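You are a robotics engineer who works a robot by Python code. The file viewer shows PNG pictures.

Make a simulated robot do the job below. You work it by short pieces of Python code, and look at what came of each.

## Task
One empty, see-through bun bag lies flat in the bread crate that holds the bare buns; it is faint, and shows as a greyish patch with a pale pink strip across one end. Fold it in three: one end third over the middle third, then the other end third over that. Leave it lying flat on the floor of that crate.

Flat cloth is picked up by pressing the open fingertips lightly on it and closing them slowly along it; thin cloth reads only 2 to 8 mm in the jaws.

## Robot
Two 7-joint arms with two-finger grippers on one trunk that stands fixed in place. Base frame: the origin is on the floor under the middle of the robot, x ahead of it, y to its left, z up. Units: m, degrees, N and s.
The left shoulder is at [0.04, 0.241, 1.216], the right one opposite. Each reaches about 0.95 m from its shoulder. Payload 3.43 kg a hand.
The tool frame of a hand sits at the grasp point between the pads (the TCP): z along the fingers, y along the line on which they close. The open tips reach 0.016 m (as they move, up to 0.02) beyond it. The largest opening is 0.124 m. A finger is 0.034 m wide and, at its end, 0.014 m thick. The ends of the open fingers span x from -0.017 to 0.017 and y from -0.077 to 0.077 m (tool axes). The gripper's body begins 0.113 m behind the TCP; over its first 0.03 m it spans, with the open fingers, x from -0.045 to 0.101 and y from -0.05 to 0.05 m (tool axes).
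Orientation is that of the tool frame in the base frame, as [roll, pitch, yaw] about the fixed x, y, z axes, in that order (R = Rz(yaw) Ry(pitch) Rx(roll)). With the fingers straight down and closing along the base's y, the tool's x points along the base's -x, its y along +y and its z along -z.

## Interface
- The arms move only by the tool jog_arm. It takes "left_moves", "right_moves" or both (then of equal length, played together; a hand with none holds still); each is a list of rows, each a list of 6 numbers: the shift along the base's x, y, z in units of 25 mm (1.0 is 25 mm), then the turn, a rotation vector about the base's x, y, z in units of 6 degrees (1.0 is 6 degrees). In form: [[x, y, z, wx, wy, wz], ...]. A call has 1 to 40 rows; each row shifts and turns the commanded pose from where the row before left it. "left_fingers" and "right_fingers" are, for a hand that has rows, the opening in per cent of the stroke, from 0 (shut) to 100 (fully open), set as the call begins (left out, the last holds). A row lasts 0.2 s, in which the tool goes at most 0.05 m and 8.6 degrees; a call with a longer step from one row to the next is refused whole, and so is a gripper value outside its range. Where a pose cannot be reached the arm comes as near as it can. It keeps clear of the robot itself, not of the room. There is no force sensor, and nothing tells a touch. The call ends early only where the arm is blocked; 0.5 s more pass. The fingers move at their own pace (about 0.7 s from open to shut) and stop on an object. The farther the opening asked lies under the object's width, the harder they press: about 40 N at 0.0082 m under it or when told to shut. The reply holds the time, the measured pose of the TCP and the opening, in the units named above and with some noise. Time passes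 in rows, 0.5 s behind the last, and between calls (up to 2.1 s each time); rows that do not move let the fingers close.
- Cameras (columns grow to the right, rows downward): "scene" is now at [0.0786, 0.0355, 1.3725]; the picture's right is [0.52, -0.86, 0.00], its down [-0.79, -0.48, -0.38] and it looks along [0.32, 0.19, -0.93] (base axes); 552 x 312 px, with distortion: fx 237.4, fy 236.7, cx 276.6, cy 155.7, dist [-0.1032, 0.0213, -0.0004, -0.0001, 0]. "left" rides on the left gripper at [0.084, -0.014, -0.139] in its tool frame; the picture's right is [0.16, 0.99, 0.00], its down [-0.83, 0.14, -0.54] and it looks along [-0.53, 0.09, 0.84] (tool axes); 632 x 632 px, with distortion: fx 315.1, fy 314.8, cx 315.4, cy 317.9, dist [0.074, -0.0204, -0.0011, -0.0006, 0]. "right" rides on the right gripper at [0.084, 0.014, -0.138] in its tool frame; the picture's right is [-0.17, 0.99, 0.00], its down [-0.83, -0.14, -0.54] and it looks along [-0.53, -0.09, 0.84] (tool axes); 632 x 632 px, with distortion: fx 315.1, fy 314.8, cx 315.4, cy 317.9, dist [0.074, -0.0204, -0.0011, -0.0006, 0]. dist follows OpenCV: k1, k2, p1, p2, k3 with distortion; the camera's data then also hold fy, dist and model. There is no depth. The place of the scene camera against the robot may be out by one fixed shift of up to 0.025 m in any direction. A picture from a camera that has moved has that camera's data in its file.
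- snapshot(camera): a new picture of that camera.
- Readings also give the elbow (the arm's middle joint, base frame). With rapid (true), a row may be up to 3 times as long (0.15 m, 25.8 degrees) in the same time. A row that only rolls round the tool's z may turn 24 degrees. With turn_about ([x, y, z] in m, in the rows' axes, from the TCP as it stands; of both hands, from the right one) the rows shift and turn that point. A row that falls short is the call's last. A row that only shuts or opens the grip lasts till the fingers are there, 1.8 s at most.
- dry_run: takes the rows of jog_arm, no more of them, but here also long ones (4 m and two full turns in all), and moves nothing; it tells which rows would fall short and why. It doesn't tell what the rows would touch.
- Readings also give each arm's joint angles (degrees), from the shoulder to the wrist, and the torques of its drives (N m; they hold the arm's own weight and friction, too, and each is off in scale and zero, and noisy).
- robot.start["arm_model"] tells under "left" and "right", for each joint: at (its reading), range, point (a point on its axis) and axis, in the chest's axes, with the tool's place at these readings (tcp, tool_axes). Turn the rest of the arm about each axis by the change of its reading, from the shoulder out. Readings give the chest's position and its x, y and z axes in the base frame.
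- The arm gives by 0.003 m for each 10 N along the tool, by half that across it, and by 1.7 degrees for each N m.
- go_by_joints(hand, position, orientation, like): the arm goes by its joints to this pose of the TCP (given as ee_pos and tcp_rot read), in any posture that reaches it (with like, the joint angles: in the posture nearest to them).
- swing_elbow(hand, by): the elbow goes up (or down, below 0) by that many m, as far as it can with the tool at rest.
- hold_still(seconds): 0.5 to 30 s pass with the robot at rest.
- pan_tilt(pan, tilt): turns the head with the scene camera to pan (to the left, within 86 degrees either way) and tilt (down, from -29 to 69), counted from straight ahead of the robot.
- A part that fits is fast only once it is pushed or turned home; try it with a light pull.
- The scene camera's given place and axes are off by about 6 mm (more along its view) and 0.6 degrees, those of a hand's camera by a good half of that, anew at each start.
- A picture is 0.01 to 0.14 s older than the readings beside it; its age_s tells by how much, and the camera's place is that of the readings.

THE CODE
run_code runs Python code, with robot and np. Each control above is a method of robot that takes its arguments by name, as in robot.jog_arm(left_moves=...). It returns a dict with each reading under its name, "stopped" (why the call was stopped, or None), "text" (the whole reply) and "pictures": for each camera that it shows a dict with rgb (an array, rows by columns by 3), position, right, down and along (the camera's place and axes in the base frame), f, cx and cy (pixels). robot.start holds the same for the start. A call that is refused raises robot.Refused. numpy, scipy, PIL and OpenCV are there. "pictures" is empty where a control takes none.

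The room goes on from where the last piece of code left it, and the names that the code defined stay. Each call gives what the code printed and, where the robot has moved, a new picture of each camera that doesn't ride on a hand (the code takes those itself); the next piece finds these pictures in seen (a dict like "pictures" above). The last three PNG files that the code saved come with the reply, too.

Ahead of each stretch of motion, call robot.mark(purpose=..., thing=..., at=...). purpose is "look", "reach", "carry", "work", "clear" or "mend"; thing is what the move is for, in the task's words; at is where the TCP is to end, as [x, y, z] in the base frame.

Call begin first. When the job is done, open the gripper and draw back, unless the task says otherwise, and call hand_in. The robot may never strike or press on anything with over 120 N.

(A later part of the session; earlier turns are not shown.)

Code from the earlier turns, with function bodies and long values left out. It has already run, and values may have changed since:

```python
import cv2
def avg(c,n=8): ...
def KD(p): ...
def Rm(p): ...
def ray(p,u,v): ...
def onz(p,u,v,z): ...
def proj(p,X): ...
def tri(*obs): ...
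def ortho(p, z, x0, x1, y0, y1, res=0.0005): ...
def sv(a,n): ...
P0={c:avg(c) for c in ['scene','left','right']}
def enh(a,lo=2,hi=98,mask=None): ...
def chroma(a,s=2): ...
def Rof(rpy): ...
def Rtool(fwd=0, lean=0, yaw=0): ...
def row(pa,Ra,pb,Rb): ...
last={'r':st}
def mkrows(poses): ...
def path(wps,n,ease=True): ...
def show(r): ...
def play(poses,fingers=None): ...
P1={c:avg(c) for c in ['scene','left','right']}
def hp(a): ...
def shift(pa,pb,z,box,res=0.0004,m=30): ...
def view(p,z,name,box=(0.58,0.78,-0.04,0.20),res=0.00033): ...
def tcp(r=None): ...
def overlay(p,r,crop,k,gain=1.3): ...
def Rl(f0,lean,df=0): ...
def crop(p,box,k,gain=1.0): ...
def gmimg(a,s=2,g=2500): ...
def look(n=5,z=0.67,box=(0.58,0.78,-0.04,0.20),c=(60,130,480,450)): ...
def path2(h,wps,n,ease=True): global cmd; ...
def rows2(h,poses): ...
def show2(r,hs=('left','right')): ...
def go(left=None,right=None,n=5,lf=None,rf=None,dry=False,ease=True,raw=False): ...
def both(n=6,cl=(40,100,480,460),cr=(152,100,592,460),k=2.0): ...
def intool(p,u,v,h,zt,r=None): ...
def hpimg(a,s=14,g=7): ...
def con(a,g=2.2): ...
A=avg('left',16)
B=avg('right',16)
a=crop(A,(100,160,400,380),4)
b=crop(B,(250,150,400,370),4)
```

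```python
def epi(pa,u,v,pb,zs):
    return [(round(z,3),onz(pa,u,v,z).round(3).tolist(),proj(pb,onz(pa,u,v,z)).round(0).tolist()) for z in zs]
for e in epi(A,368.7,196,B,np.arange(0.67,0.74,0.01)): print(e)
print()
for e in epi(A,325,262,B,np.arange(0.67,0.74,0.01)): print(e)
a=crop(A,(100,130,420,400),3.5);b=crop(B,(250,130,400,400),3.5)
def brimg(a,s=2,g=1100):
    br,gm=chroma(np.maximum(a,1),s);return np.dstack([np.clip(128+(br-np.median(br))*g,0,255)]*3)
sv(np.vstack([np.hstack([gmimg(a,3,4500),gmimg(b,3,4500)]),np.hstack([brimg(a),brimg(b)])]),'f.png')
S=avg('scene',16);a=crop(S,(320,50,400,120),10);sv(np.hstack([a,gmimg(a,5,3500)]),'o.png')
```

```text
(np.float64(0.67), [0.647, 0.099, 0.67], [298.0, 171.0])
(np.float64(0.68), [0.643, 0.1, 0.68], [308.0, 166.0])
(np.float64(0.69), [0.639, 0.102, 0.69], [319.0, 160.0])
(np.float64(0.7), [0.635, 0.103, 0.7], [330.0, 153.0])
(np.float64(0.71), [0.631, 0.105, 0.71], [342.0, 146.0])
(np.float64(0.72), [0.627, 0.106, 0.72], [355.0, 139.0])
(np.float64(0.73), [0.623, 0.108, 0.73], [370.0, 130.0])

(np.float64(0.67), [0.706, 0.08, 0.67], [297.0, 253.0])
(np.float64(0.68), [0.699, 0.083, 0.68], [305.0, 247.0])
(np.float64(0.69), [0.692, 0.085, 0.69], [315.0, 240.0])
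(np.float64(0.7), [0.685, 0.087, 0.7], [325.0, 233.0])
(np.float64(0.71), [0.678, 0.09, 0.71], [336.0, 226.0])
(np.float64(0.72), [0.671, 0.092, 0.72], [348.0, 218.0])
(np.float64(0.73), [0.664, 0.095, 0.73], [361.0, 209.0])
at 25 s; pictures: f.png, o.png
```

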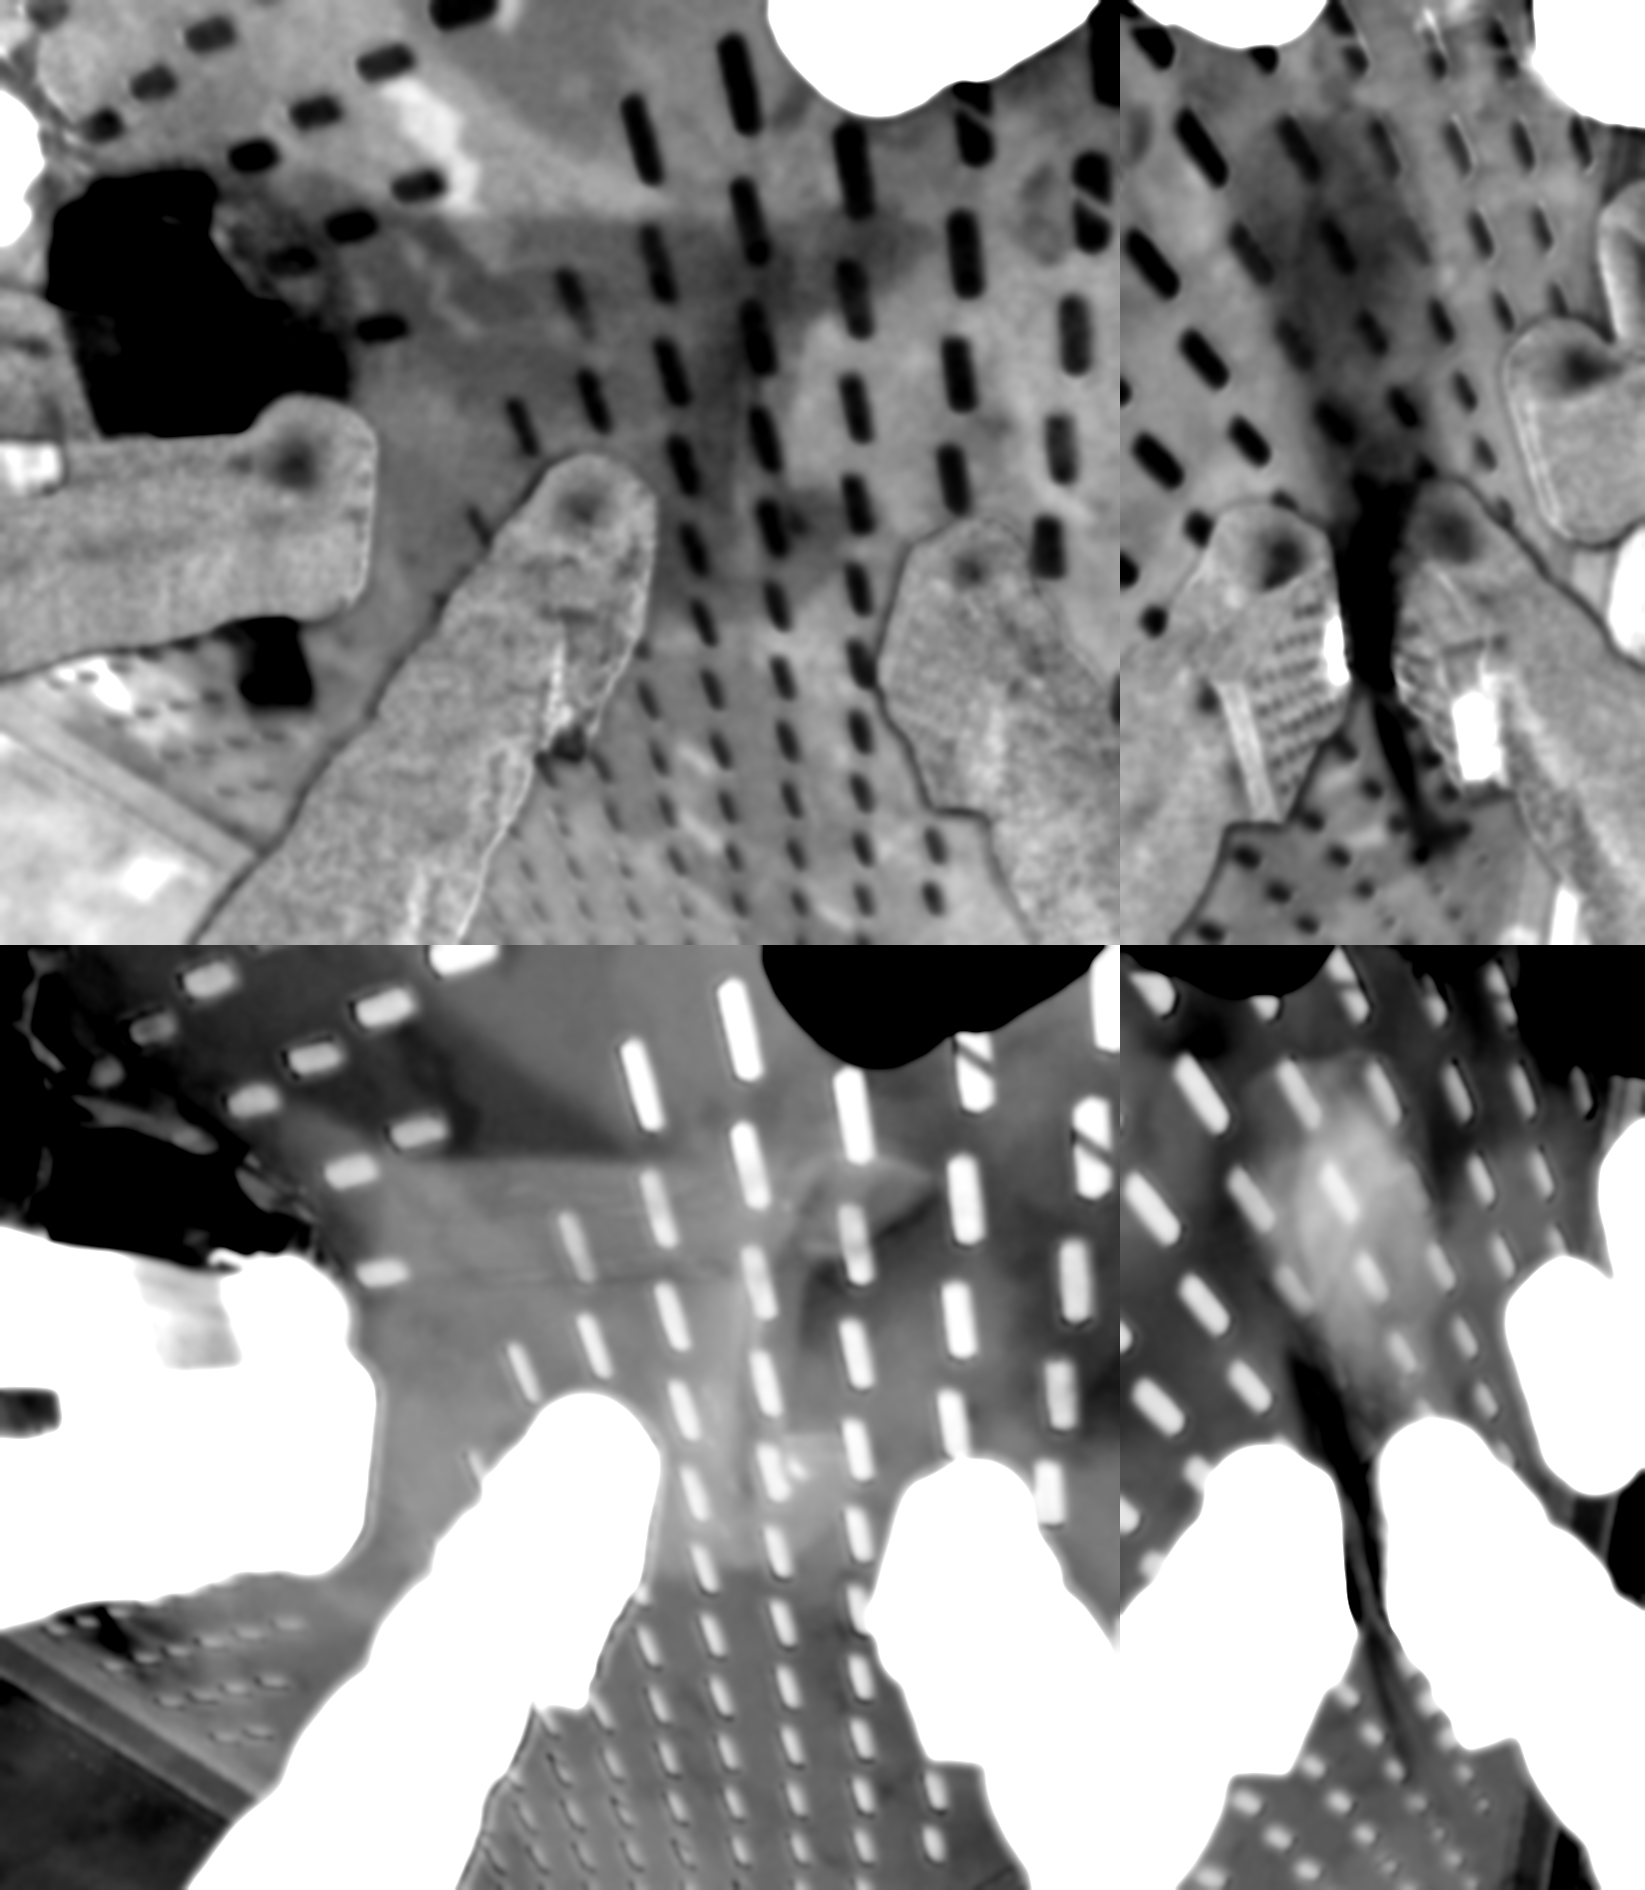

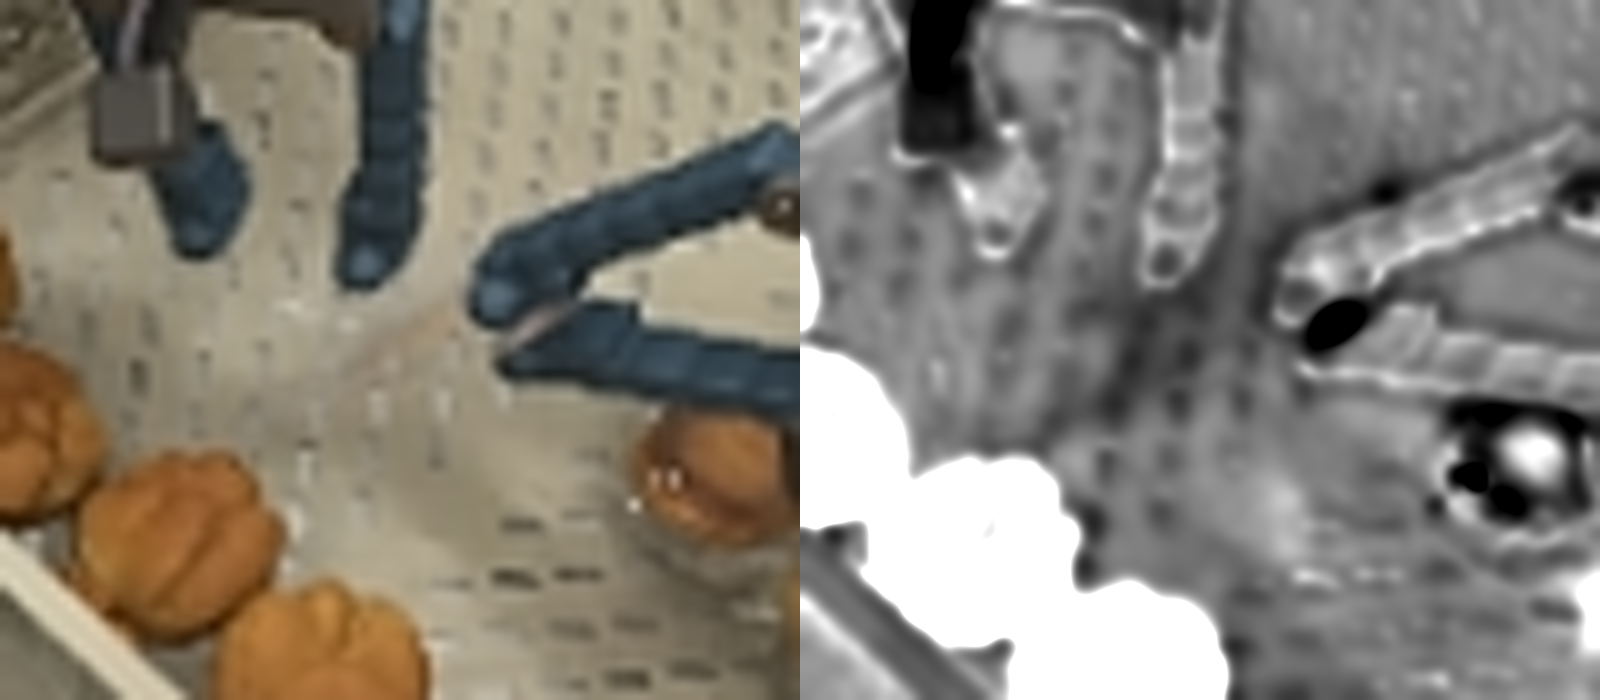

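```python
L=[([0.672,0.112,0.83],Rtool(10,-32)),([0.668,0.128,0.895],Rtool(8,-52))]
Rw=[([0.676,0.0,0.83],Rtool(8,58)),([0.672,-0.02,0.885],Rtool(8,78))]
go(L,Rw,n=9,dry=True)
# wrapped bun height
print(tri((P0['right'],640*632/1100,622*632/1100),(P1['right'],737/2,718/2),(P0['left'],52*632/1100,476*632/1100)))
```

```text
every row is in reach
(array([ 0.71788542, -0.06795594,  0.69143073]), [array([ 0.4, -0.1]), array([-0.4, -1.8]), array([-1.1,  2.1])])
at 27 s; pictures: scene
```

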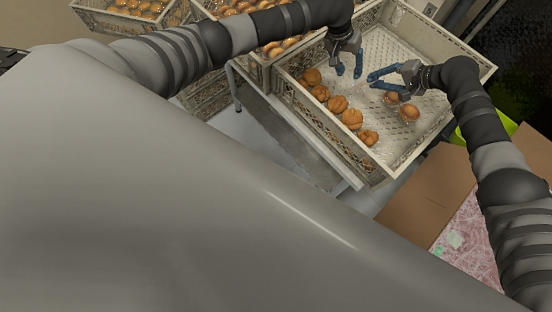

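```python
robot.mark(purpose='reach',thing='plain end of the bun bag',at=[0.668,0.128,0.895])
r=go(L,Rw,n=10,lf=45)
A,B=both(n=10,cl=(60,100,500,460))
```

```text
t 29.7 stopped None
  left [0.6682, 0.127, 0.8957] err mm [ 0.2 -1.   0.7] rot err [-0.3 -0.1 -0.1] open 0.0557 tau [24.69, 5.28, 8.64, 7.35] q [50.5, 28.7, -39.8, 64.9, 119.9, -86.6, 42.5] elb [0.313, 0.4002, 1.0275]
  right [0.672, -0.0197, 0.8858] err mm [0.  0.3 0.8] rot err [-0.1 -0.2 -0.3] open 0.0019 tau [22.57, 0.76, 5.39, 7.01] q [45.4, 15.8, -34.9, 50.6, 135.1, -78.7, 21.7] elb [0.3135, -0.3234, 0.9849]
at 30 s; pictures: scene, b.png
```

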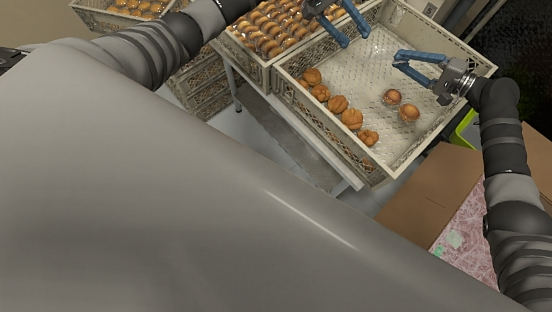

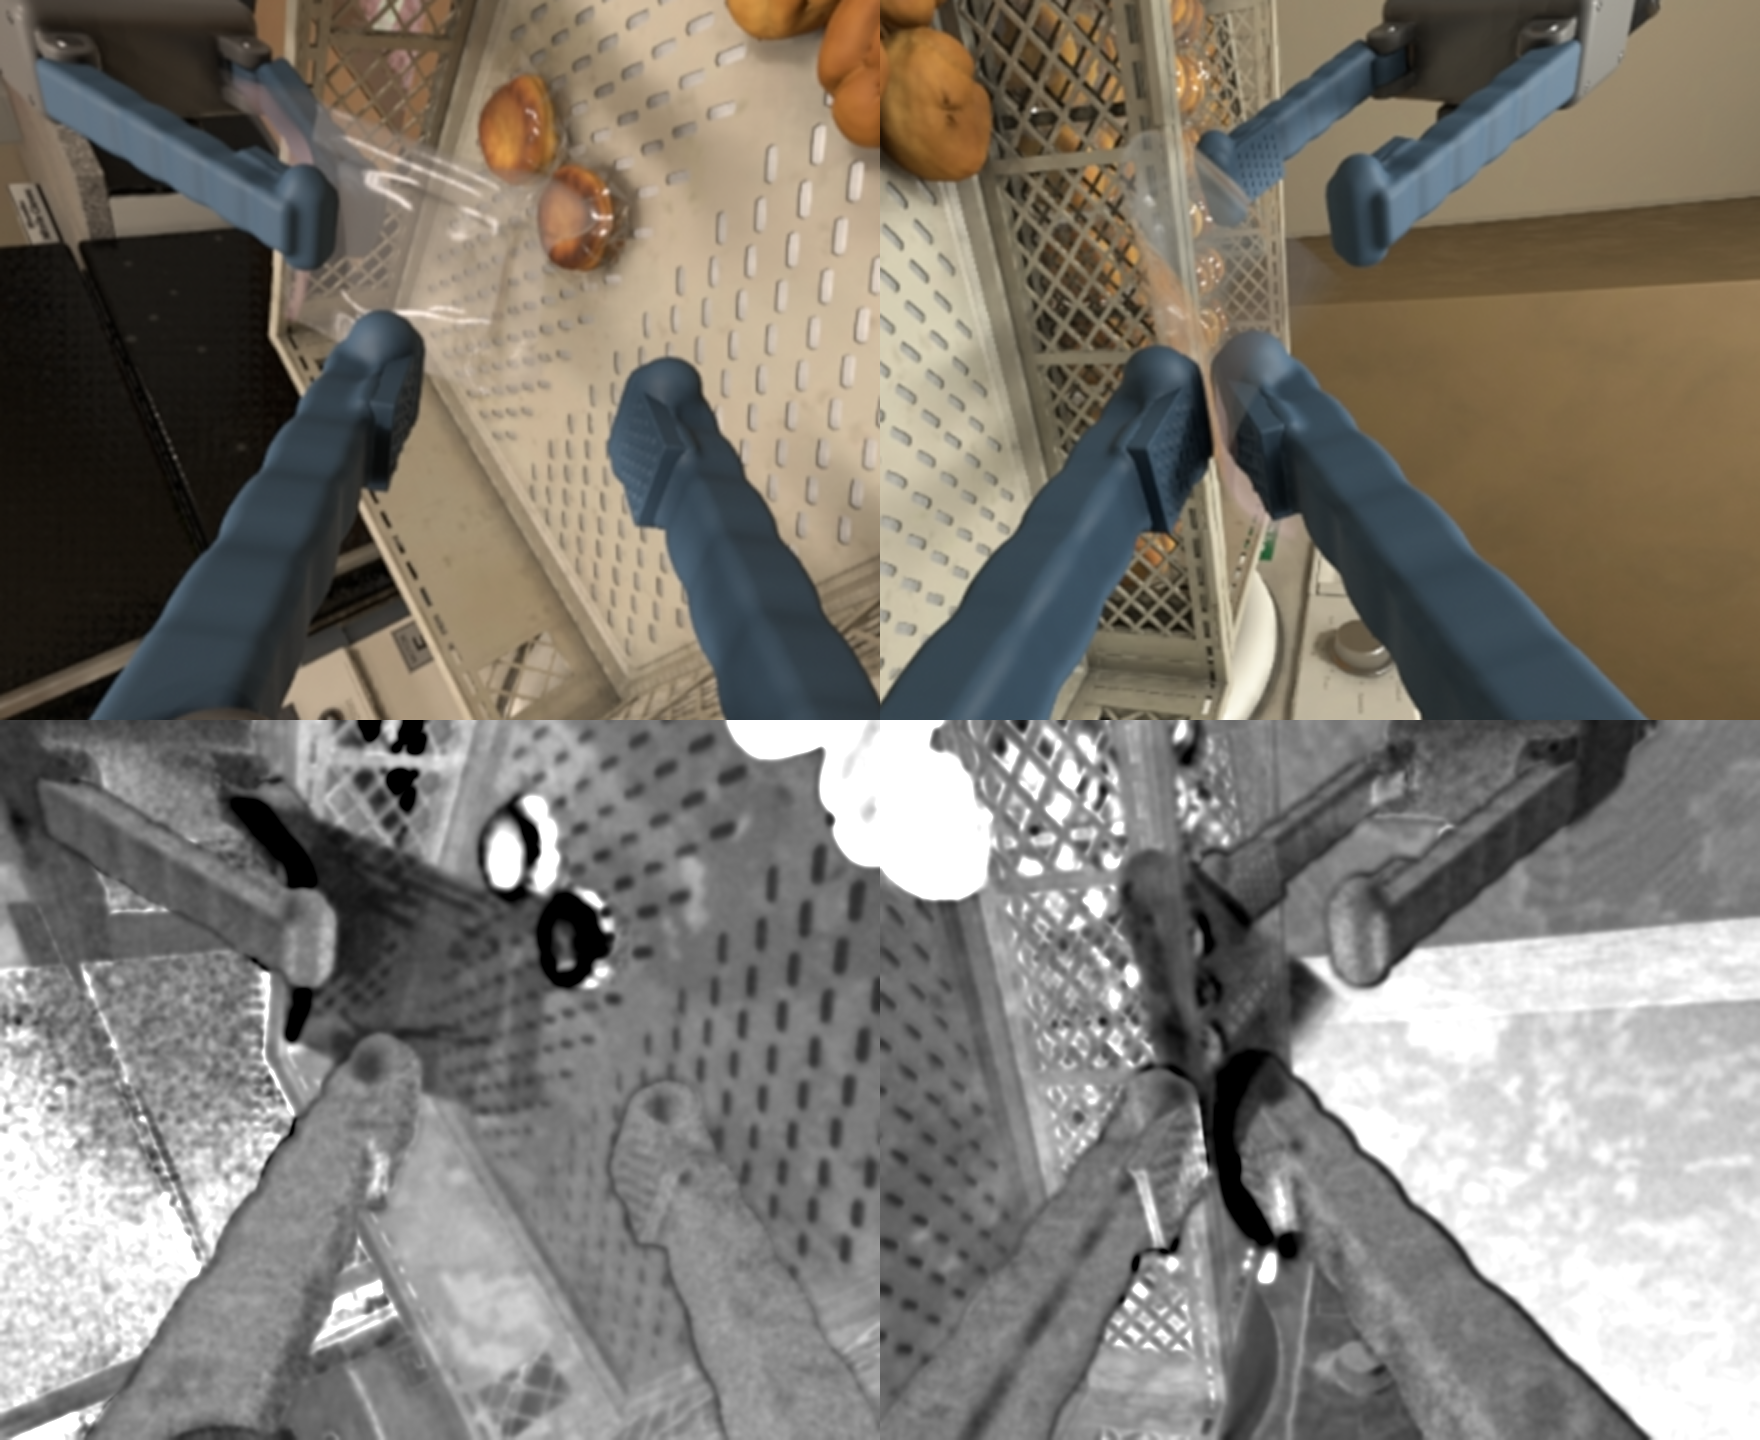

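```python
A=avg('left',16);B=avg('right',16)
a=crop(A,(160,130,380,310),4.5);b=crop(B,(250,150,400,330),4.5)
def grid(im,x0,y0,k,step=20):
    im=np.ascontiguousarray(np.clip(im,0,255).astype(np.uint8))
    for u in range((x0//step+1)*step,x0+int(im.shape[1]/k),step):
        X=int((u-x0+0.5)*k);cv2.putText(im,str(u),(X-12,12),0,0.42,(255,0,0),1)
        for v in range((y0//step+1)*step,y0+int(im.shape[0]/k),step):
            cv2.circle(im,(X,int((v-y0+0.5)*k)),1,(255,0,0),-1)
    for v in range((y0//step+1)*step,y0+int(im.shape[0]/k),step):
        cv2.putText(im,str(v),(1,int((v-y0+0.5)*k)+4),0,0.42,(255,0,0),1)
    return im
sv(np.vstack([np.hstack([grid(con(a,1.8),160,130,4.5),grid(con(b,1.8),250,150,4.5)]),np.hstack([grid(gmimg(a,3,3500),160,130,4.5),grid(gmimg(b,3,2000),250,150,4.5)])]),'f.png')
S=avg('scene',16);a=crop(S,(335,15,425,95),9);sv(np.hstack([grid(a,335,15,9,10),grid(gmimg(a,5,3500),335,15,9,10)]),'o.png')
```

```text
at 34 s; pictures: f.png, o.png
```

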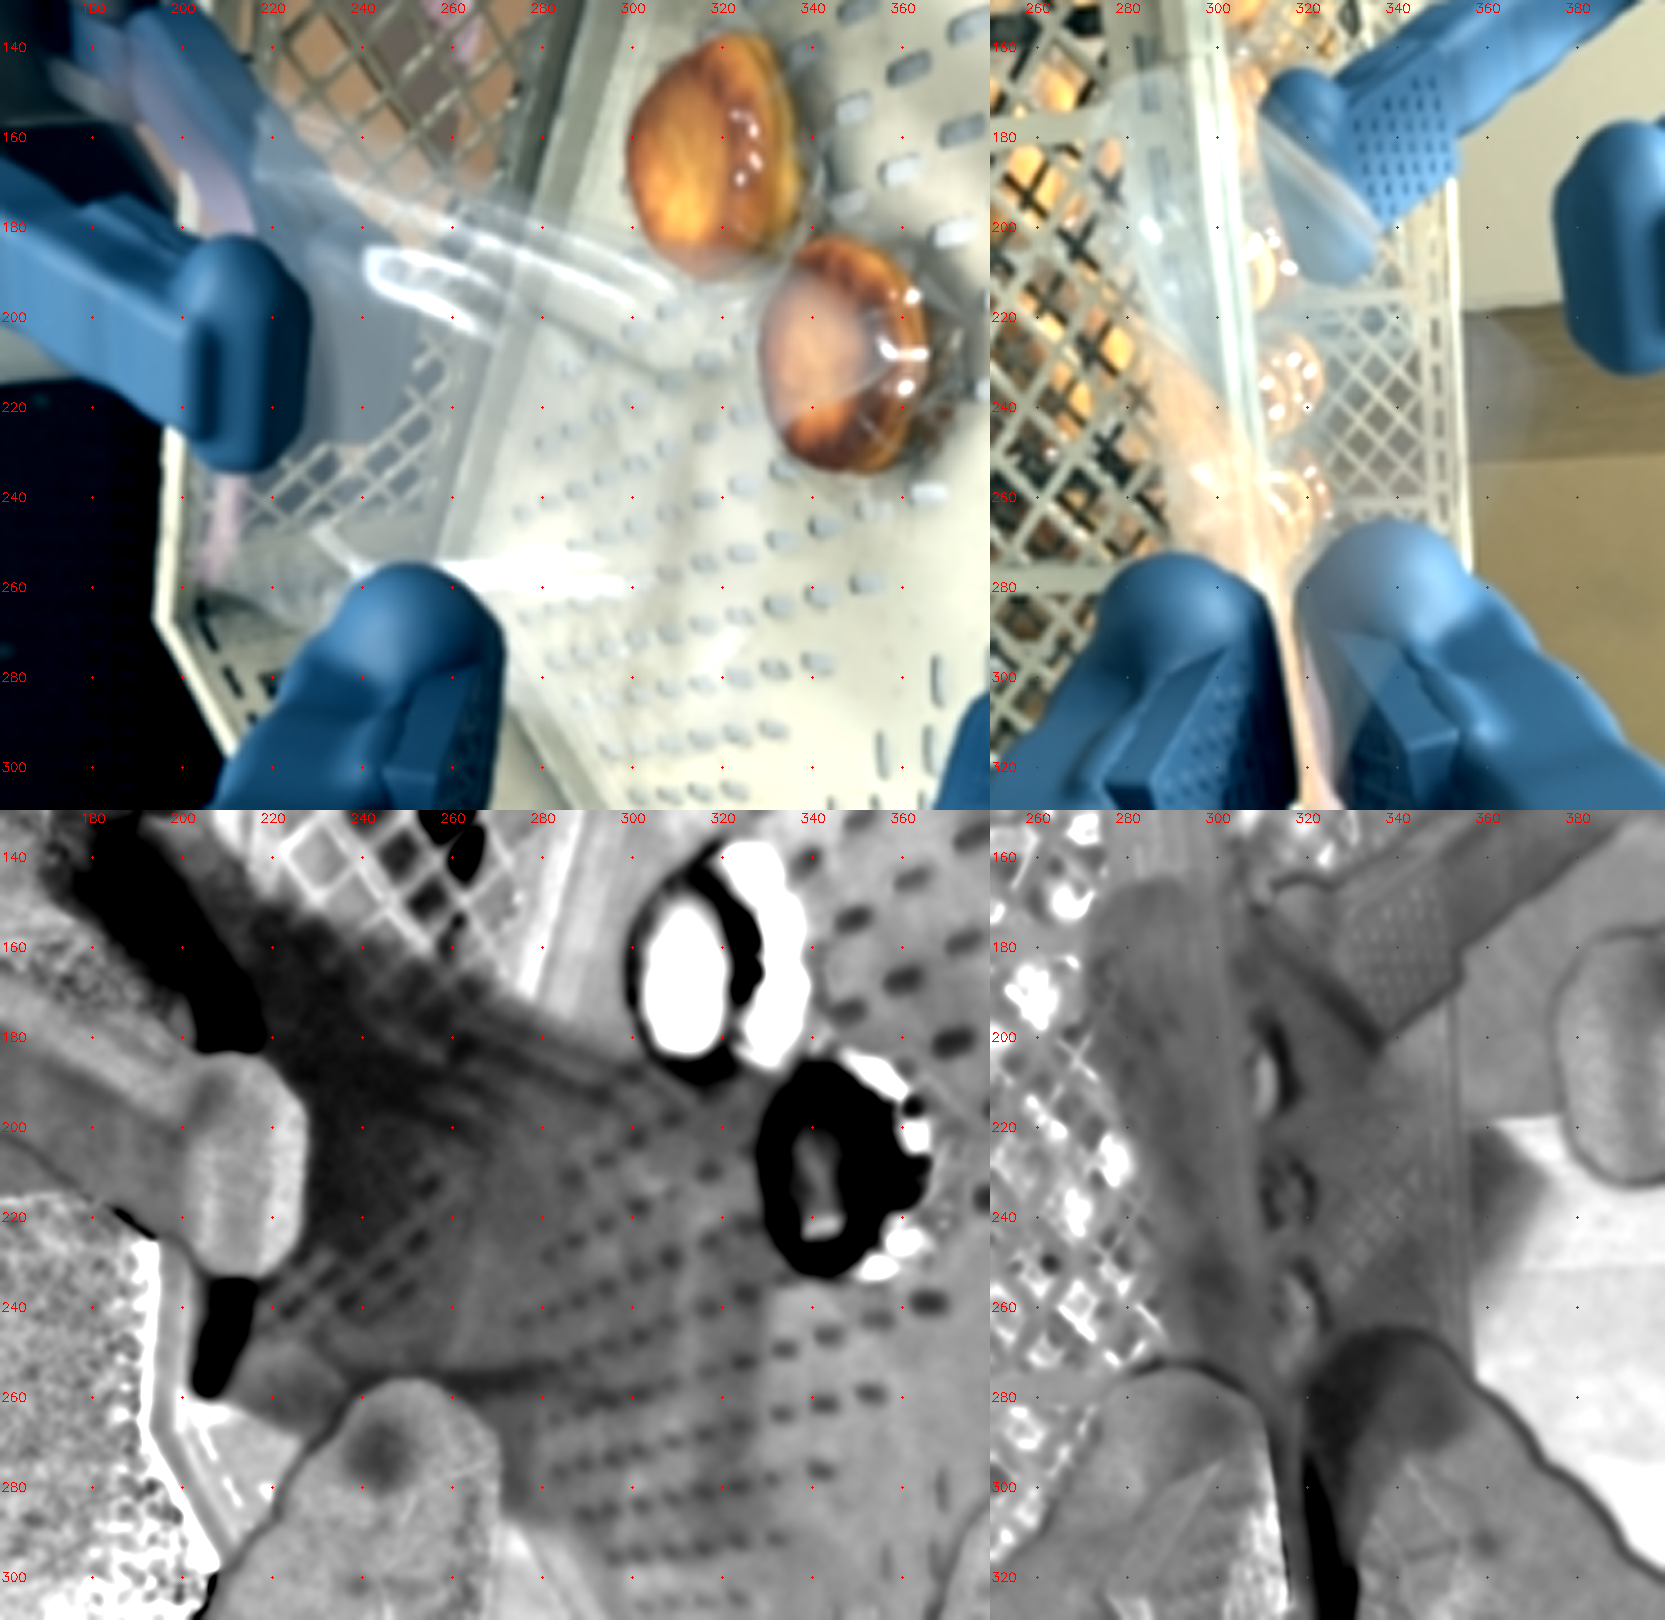

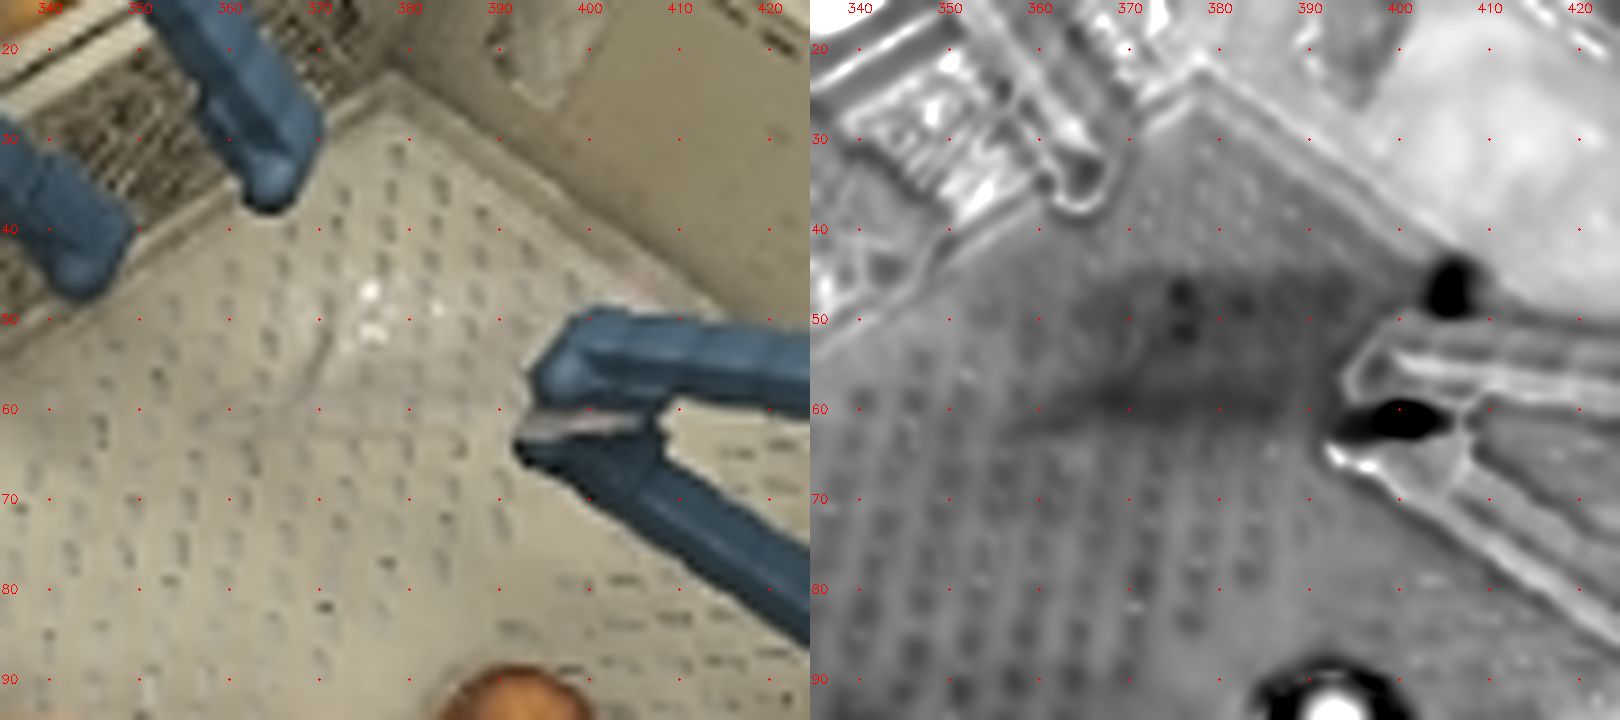

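```python
print('near',tri((A,360,208),(B,285,167)),tri((A,360,208),(S,355,63.5)))
print('far',tri((A,326,291),(B,372,232)),tri((A,326,291),(S,363,46)))
print('mid',tri((A,329,238),(B,336,201)))
print('ridge',tri((A,312,235),(S,369,55)))
print('near mouth',tri((A,217,157),(B,280,215)))
for e in epi(A,329,240,B,np.arange(0.84,0.89,0.01)): print(e)
```

```text
near (array([0.6333573 , 0.0950693 , 0.84776645]), [array([-0.6,  0.9]), array([-0.5, -0.7])]) (array([0.62959948, 0.09912289, 0.84944444]), [array([ 3.8, -2.5]), array([ 0.6, -0.6])])
far (array([0.68153145, 0.10828542, 0.89189886]), [array([-28.3,  17.2]), array([-18.8, -13.7])]) (array([0.68023178, 0.10386078, 0.86946858]), [array([-2.1,  1.7]), array([-0.3,  0.5])])
mid (array([0.65368161, 0.0960044 , 0.8754591 ]), [array([-13.1,  12. ]), array([-9.6, -9.7])])
ridge (array([0.65793629, 0.07606154, 0.86606668]), [array([-4.,  3.]), array([-0.7,  0.9])])
near mouth (array([ 0.63118603, -0.00760441,  0.88097035]), [array([  8.2, -10.3]), array([15.1, 13.2])])
(np.float64(0.84), [0.668, 0.068, 0.84], [276.0, 231.0])
(np.float64(0.85), [0.661, 0.078, 0.85], [290.0, 214.0])
(np.float64(0.86), [0.654, 0.089, 0.86], [304.0, 197.0])
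(np.float64(0.87), [0.647, 0.099, 0.87], [319.0, 181.0])
(np.float64(0.88), [0.64, 0.11, 0.88], [333.0, 164.0])
(np.float64(0.89), [0.633, 0.12, 0.89], [347.0, 147.0])
at 34 s; pictures: none, as the robot has not moved
```

```python
def alongx(pa,u,v,xs,others):
    d=ray(pa,u,v);o=pa['position']
    for x in xs:
        X=o+d*(x-o[0])/d[0];print(X.round(3),[proj(q,X).round(0).tolist() for q in others])
print(A['position'],B['position'])
alongx(A,326,291,[0.68,0.70,0.72,0.73],[B,S]);print()
alongx(B,372,232,[0.68,0.70,0.72,0.73],[A,S]);print()
alongx(A,329,240,[0.65,0.66,0.67,0.68],[B,S]);print()
alongx(B,336,201,[0.65,0.66,0.67,0.68],[A,S]);print()
alongx(A,207,259,[0.70,0.72,0.73],[B,S]);print()
alongx(A,180,140,[0.62,0.63,0.64],[B,S])
```

```text
[0.5671 0.217  0.9825] [ 0.5686     -0.13859375  0.926     ]
[0.68  0.103 0.867] [[323.0, 222.0], [363.0, 47.0]]
[0.7   0.083 0.847] [[298.0, 257.0], [369.0, 51.0]]
[0.72  0.063 0.827] [[274.0, 291.0], [375.0, 55.0]]
[0.73  0.053 0.816] [[263.0, 308.0], [378.0, 56.0]]

[0.68  0.08  0.909] [[248.0, 286.0], [375.0, 39.0]]
[0.7   0.119 0.906] [[284.0, 350.0], [364.0, 30.0]]
[0.72  0.158 0.903] [[323.0, 420.0], [354.0, 22.0]]
[0.73  0.178 0.901] [[344.0, 458.0], [349.0, 18.0]]

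[0.65  0.094 0.865] [[312.0, 188.0], [361.0, 55.0]]
[0.66  0.08  0.851] [[292.0, 212.0], [366.0, 59.0]]
[0.67  0.065 0.837] [[272.0, 235.0], [370.0, 62.0]]
[0.68  0.05  0.823] [[252.0, 258.0], [374.0, 65.0]]

[0.65  0.067 0.887] [[272.0, 224.0], [373.0, 53.0]]
[0.66  0.092 0.882] [[301.0, 259.0], [365.0, 49.0]]
[0.67  0.118 0.878] [[331.0, 295.0], [358.0, 45.0]]
[0.68  0.143 0.873] [[362.0, 334.0], [351.0, 40.0]]

[0.7   0.014 0.907] [[365.0, 311.0], [399.0, 45.0]]
[ 0.72  -0.016  0.896] [[345.0, 368.0], [409.0, 48.0]]
[ 0.73  -0.032  0.89 ] [[334.0, 398.0], [414.0, 50.0]]

[0.62  0.022 0.92 ] [[383.0, 171.0], [389.0, 58.0]]
[ 0.63  -0.015  0.908] [[351.0, 230.0], [401.0, 65.0]]
[ 0.64  -0.052  0.896] [[310.0, 304.0], [413.0, 72.0]]
at 34 s; pictures: none, as the robot has not moved
```

```python
S=avg('scene',30)
def lg(a): return np.log(np.maximum(a,1))
d=lg(S['rgb'])-lg(P0['scene']['rgb'])
gmd=d[...,1]-(d[...,0]+d[...,2])/2; brd=d[...,2]-d[...,0]
def up(m,box,k,g):
    x0,y0,x1,y1=box
    a=cv2.resize(cv2.GaussianBlur(m,(0,0),0.6)[y0:y1,x0:x1],None,fx=k,fy=k,interpolation=cv2.INTER_CUBIC)
    return grid(np.dstack([128+(a-np.median(a))*g]*3),x0,y0,k,10)
sv(np.hstack([up(gmd,(345,25,425,85),10,4000),up(brd,(345,25,425,85),10,1300)]),'o.png')
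a=crop(A,(160,120,420,400),3.4)
sv(np.hstack([grid(gmimg(a,3,5000),160,120,3.4),grid(hpimg(a,10,6),160,120,3.4)]),'f.png')
alongx(S,364,46,[0.68,0.70,0.72,0.73],[A,B])
```

```text
[0.68  0.101 0.873] [[316.0, 291.0], [329.0, 222.0]]
[0.7   0.103 0.857] [[333.0, 310.0], [314.0, 244.0]]
[0.72  0.105 0.84 ] [[346.0, 326.0], [300.0, 263.0]]
[0.73  0.106 0.832] [[352.0, 333.0], [294.0, 272.0]]
at 37 s; pictures: o.png, f.png
```

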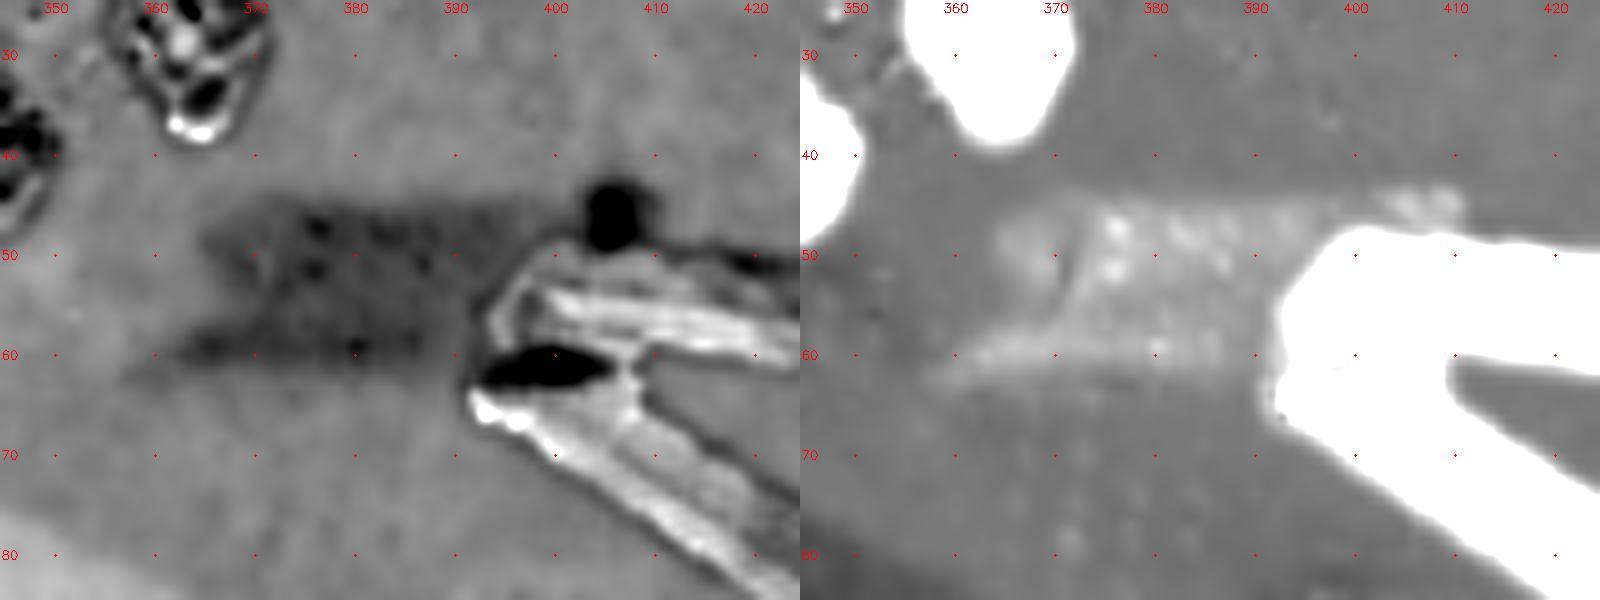

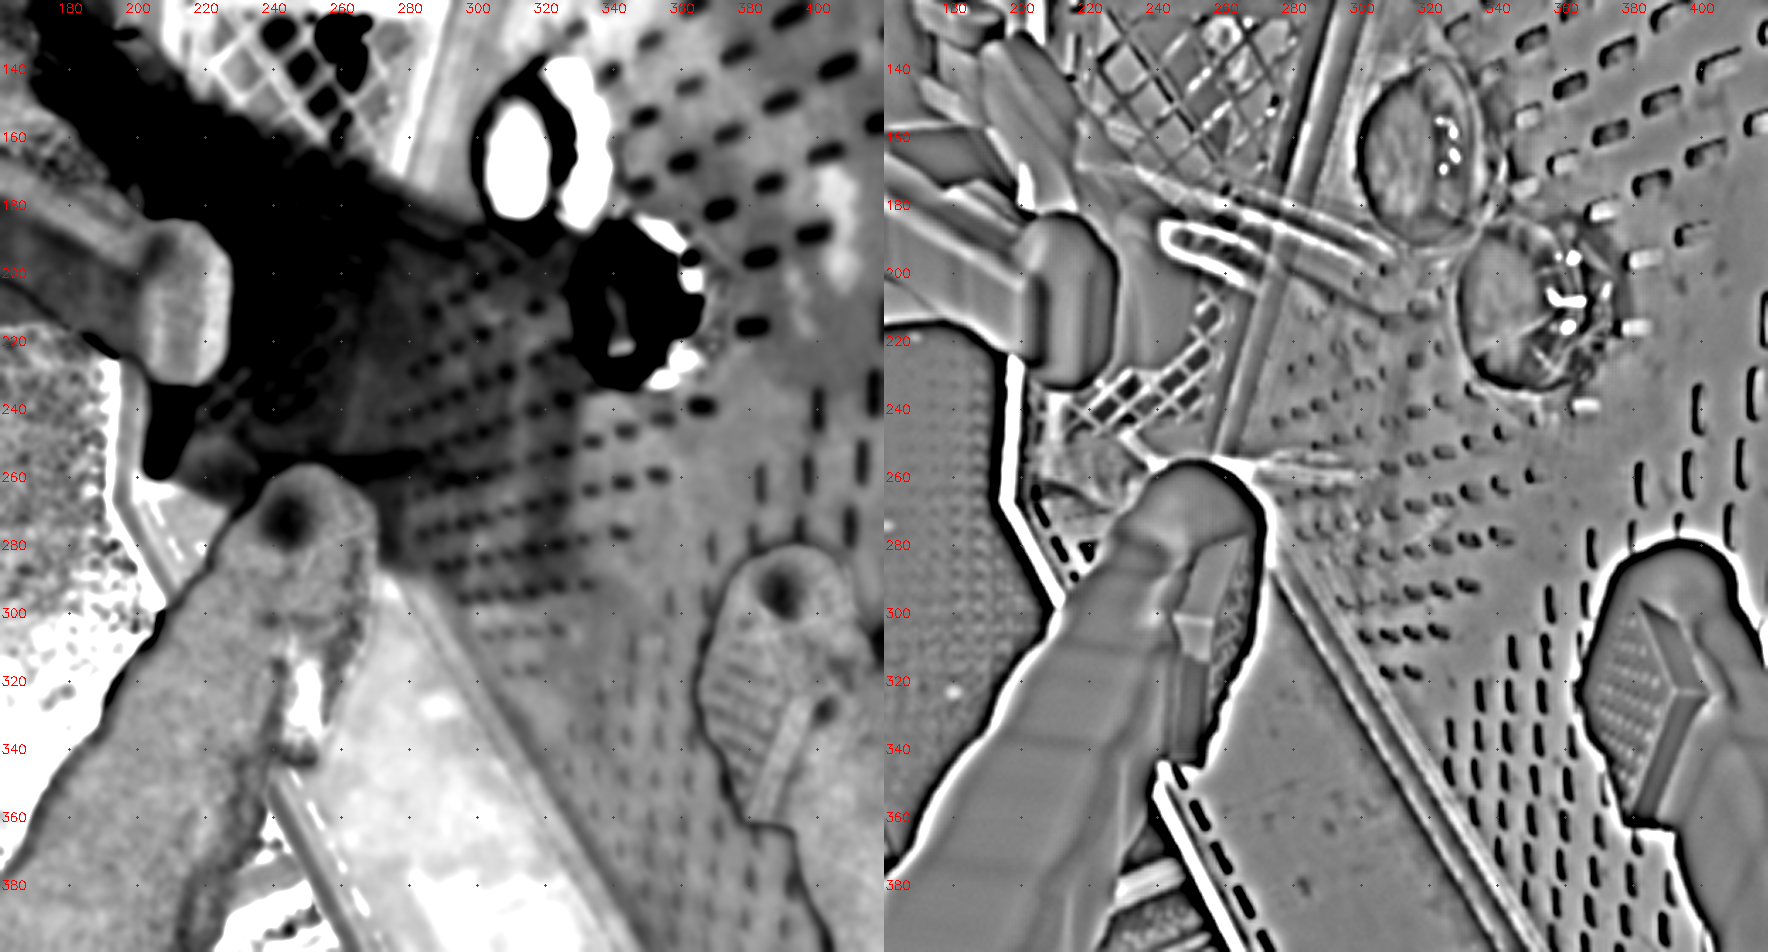

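```python
def ball(h,side,xs=0.009,r=None):
    r=r or last['r'];t=np.array(r[h+'_ee_pos']);R=Rof(r[h+'_tcp_rot'])
    return t+R.apply([xs,side*(r[h+'_opening']/2+0.0093),0.009])
for h,s,uv in [('left',-1,(364.5,35)),('left',1,(344,43)),('right',1,(397,56.5))]:
    X=ball(h,s);print(h,s,X.round(4),proj(S,X).round(1),uv,'A',proj(A,X).round(1),'B',proj(B,X).round(1))
du=np.mean([np.array(uv)-proj(S,ball(h,s)) for h,s,uv in [('left',-1,(364.5,35)),('left',1,(344,43)),('right',1,(397,56.5))]],0)
S2=dict(S);S2['cx']+=du[0];S2['cy']+=du[1]
A2=dict(A);A2['cx']+=5
for nm,ua,us in [('near',(360,208),(356,63)),('far',(326,291),(364,48)),('farhigh',(305,296),(371,44)),('mid',(329,240),(368,55.5)),('ridge',(311,245),(371.5,51)),('pinkfar',(207,259),(406,43))]:
    X,e=tri((A2,*ua),(S2,*us));print(nm,X.round(3),e,proj(B,X).round())
```

```text
left -1 [0.6604 0.0963 0.9189] [368.3  38. ] (364.5, 35) A [245.8 276.7] B [386.6 194.7]
left 1 [0.6607 0.1417 0.8601] [347.5  47.8] (344, 43) A [387.5 298.4] B [318.6 180.6]
right 1 [ 0.6644 -0.0076  0.8937] [400.3  59.7] (397, 56.5) A [210.1 197.7] B [331.3 286.1]
near [0.637 0.084 0.838] [array([ 2.9, -1.9]), array([ 0.5, -0.5])] [268. 179.]
far [0.694 0.085 0.852] [array([ 3.4, -2.9]), array([ 0.6, -1. ])] [303. 249.]
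farhigh [0.707 0.073 0.861] [array([ 0.7, -0.6]), array([ 0.1, -0.2])] [314. 270.]
mid [0.671 0.065 0.845] [array([-3.5,  2.6]), array([-0.7,  0.8])] [282. 235.]
ridge [0.675 0.062 0.859] [array([-5.4,  4.2]), array([-1. ,  1.4])] [301. 241.]
pinkfar [ 0.718 -0.014  0.901] [array([-0.4,  0.4]), array([-0.1,  0.2])] [353. 364.]
at 37 s; pictures: none, as the robot has not moved
```

```python
robot.mark(purpose='reach',thing='plain end of the bun bag',at=[0.668,0.063,0.863])
r=go([([0.668,0.098,0.868],Rtool(8,-52)),([0.668,0.063,0.863],Rtool(8,-52))],n=7,lf=58)
A,B=both(n=8,cl=(60,120,500,480))
```

```text
t 38.9 stopped None
  left [0.6674, 0.0627, 0.8638] err mm [-0.6 -0.3  0.8] rot err [-0.2 -0.   0.1] open 0.0717 tau [25.64, 2.98, 7.9, 7.72] q [49.2, 22.4, -41.9, 63.4, 113.1, -80.3, 41.8] elb [0.3161, 0.3597, 1.0069]
at 39 s; pictures: scene, b.png
```

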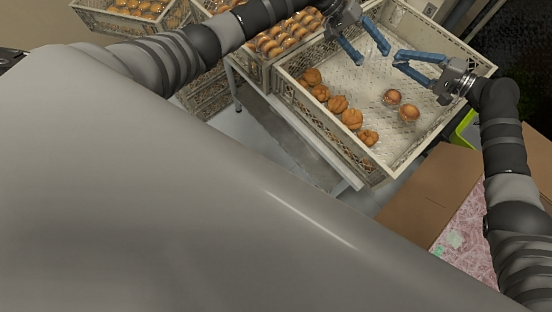

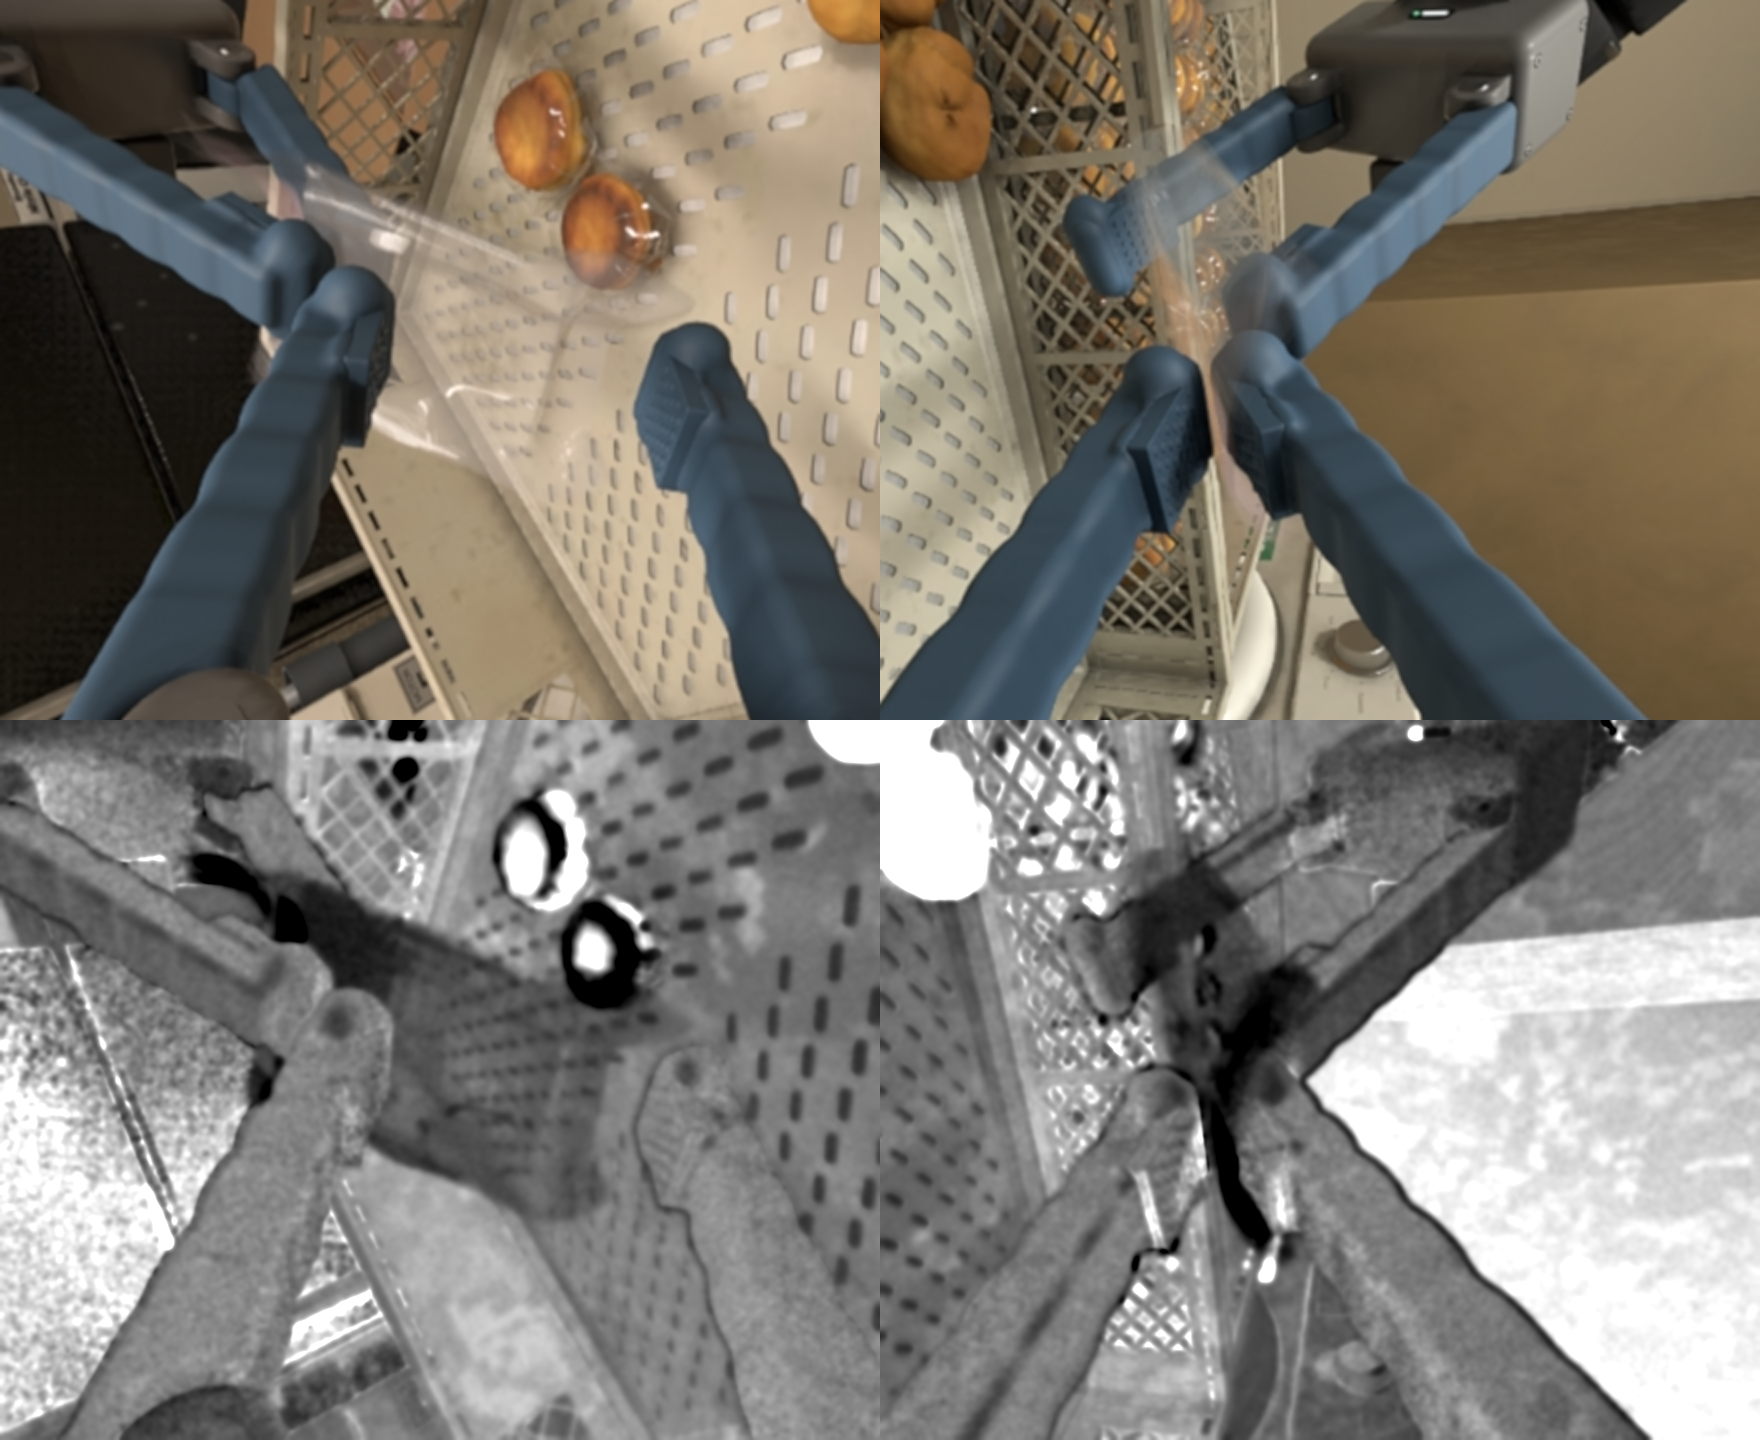

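```python
A3=dict(A);A3['cx']+=5
for nm,ua,ub,us in [('near',(360,208),(405,272.5),(356,63)),('far',(325,292),(356,363),(364,48)),('mid',(329,240),(362.5,302.5),(368,55.5)),('ridge',(311,245),(336,306),(371.5,51)),('mouth near',(217,157),(214,204),None)]:
    X,e=tri((A2,*ua),(A3,*ub));print(nm,X.round(3),e,proj(B,X).round(),proj(S2,X).round())
print(ball('left',1,0),ball('left',-1,0))
a=crop(A,(180,170,440,400),3.4)
sv(np.hstack([grid(con(a,2.2),180,170,3.4),grid(hpimg(a,10,7),180,170,3.4)]),'f.png')
```

```text
near [0.639 0.082 0.836] [array([ 1.2, -1. ]), array([-1.8,  1.2])] [266. 183.] [357.  63.]
far [0.705 0.077 0.844] [array([ 3.2, -1.4]), array([-4.1,  1.7])] [294. 266.] [368.  48.]
mid [0.667 0.066 0.841] [array([ 2.7, -1.6]), array([-3.6,  2. ])] [276. 231.] [366.  58.]
ridge [0.679 0.052 0.845] [array([ 2.1, -0.9]), array([-2.7,  1.1])] [280. 254.] [372.  56.]
mouth near [ 0.637 -0.004  0.891] [array([1.3, 0.3]), array([-1.7, -0.3])] [319. 234.] [392.  63.]
[0.66863775 0.08331182 0.82265218] [0.66868421 0.02800114 0.89403016]
at 39 s; pictures: f.png
```

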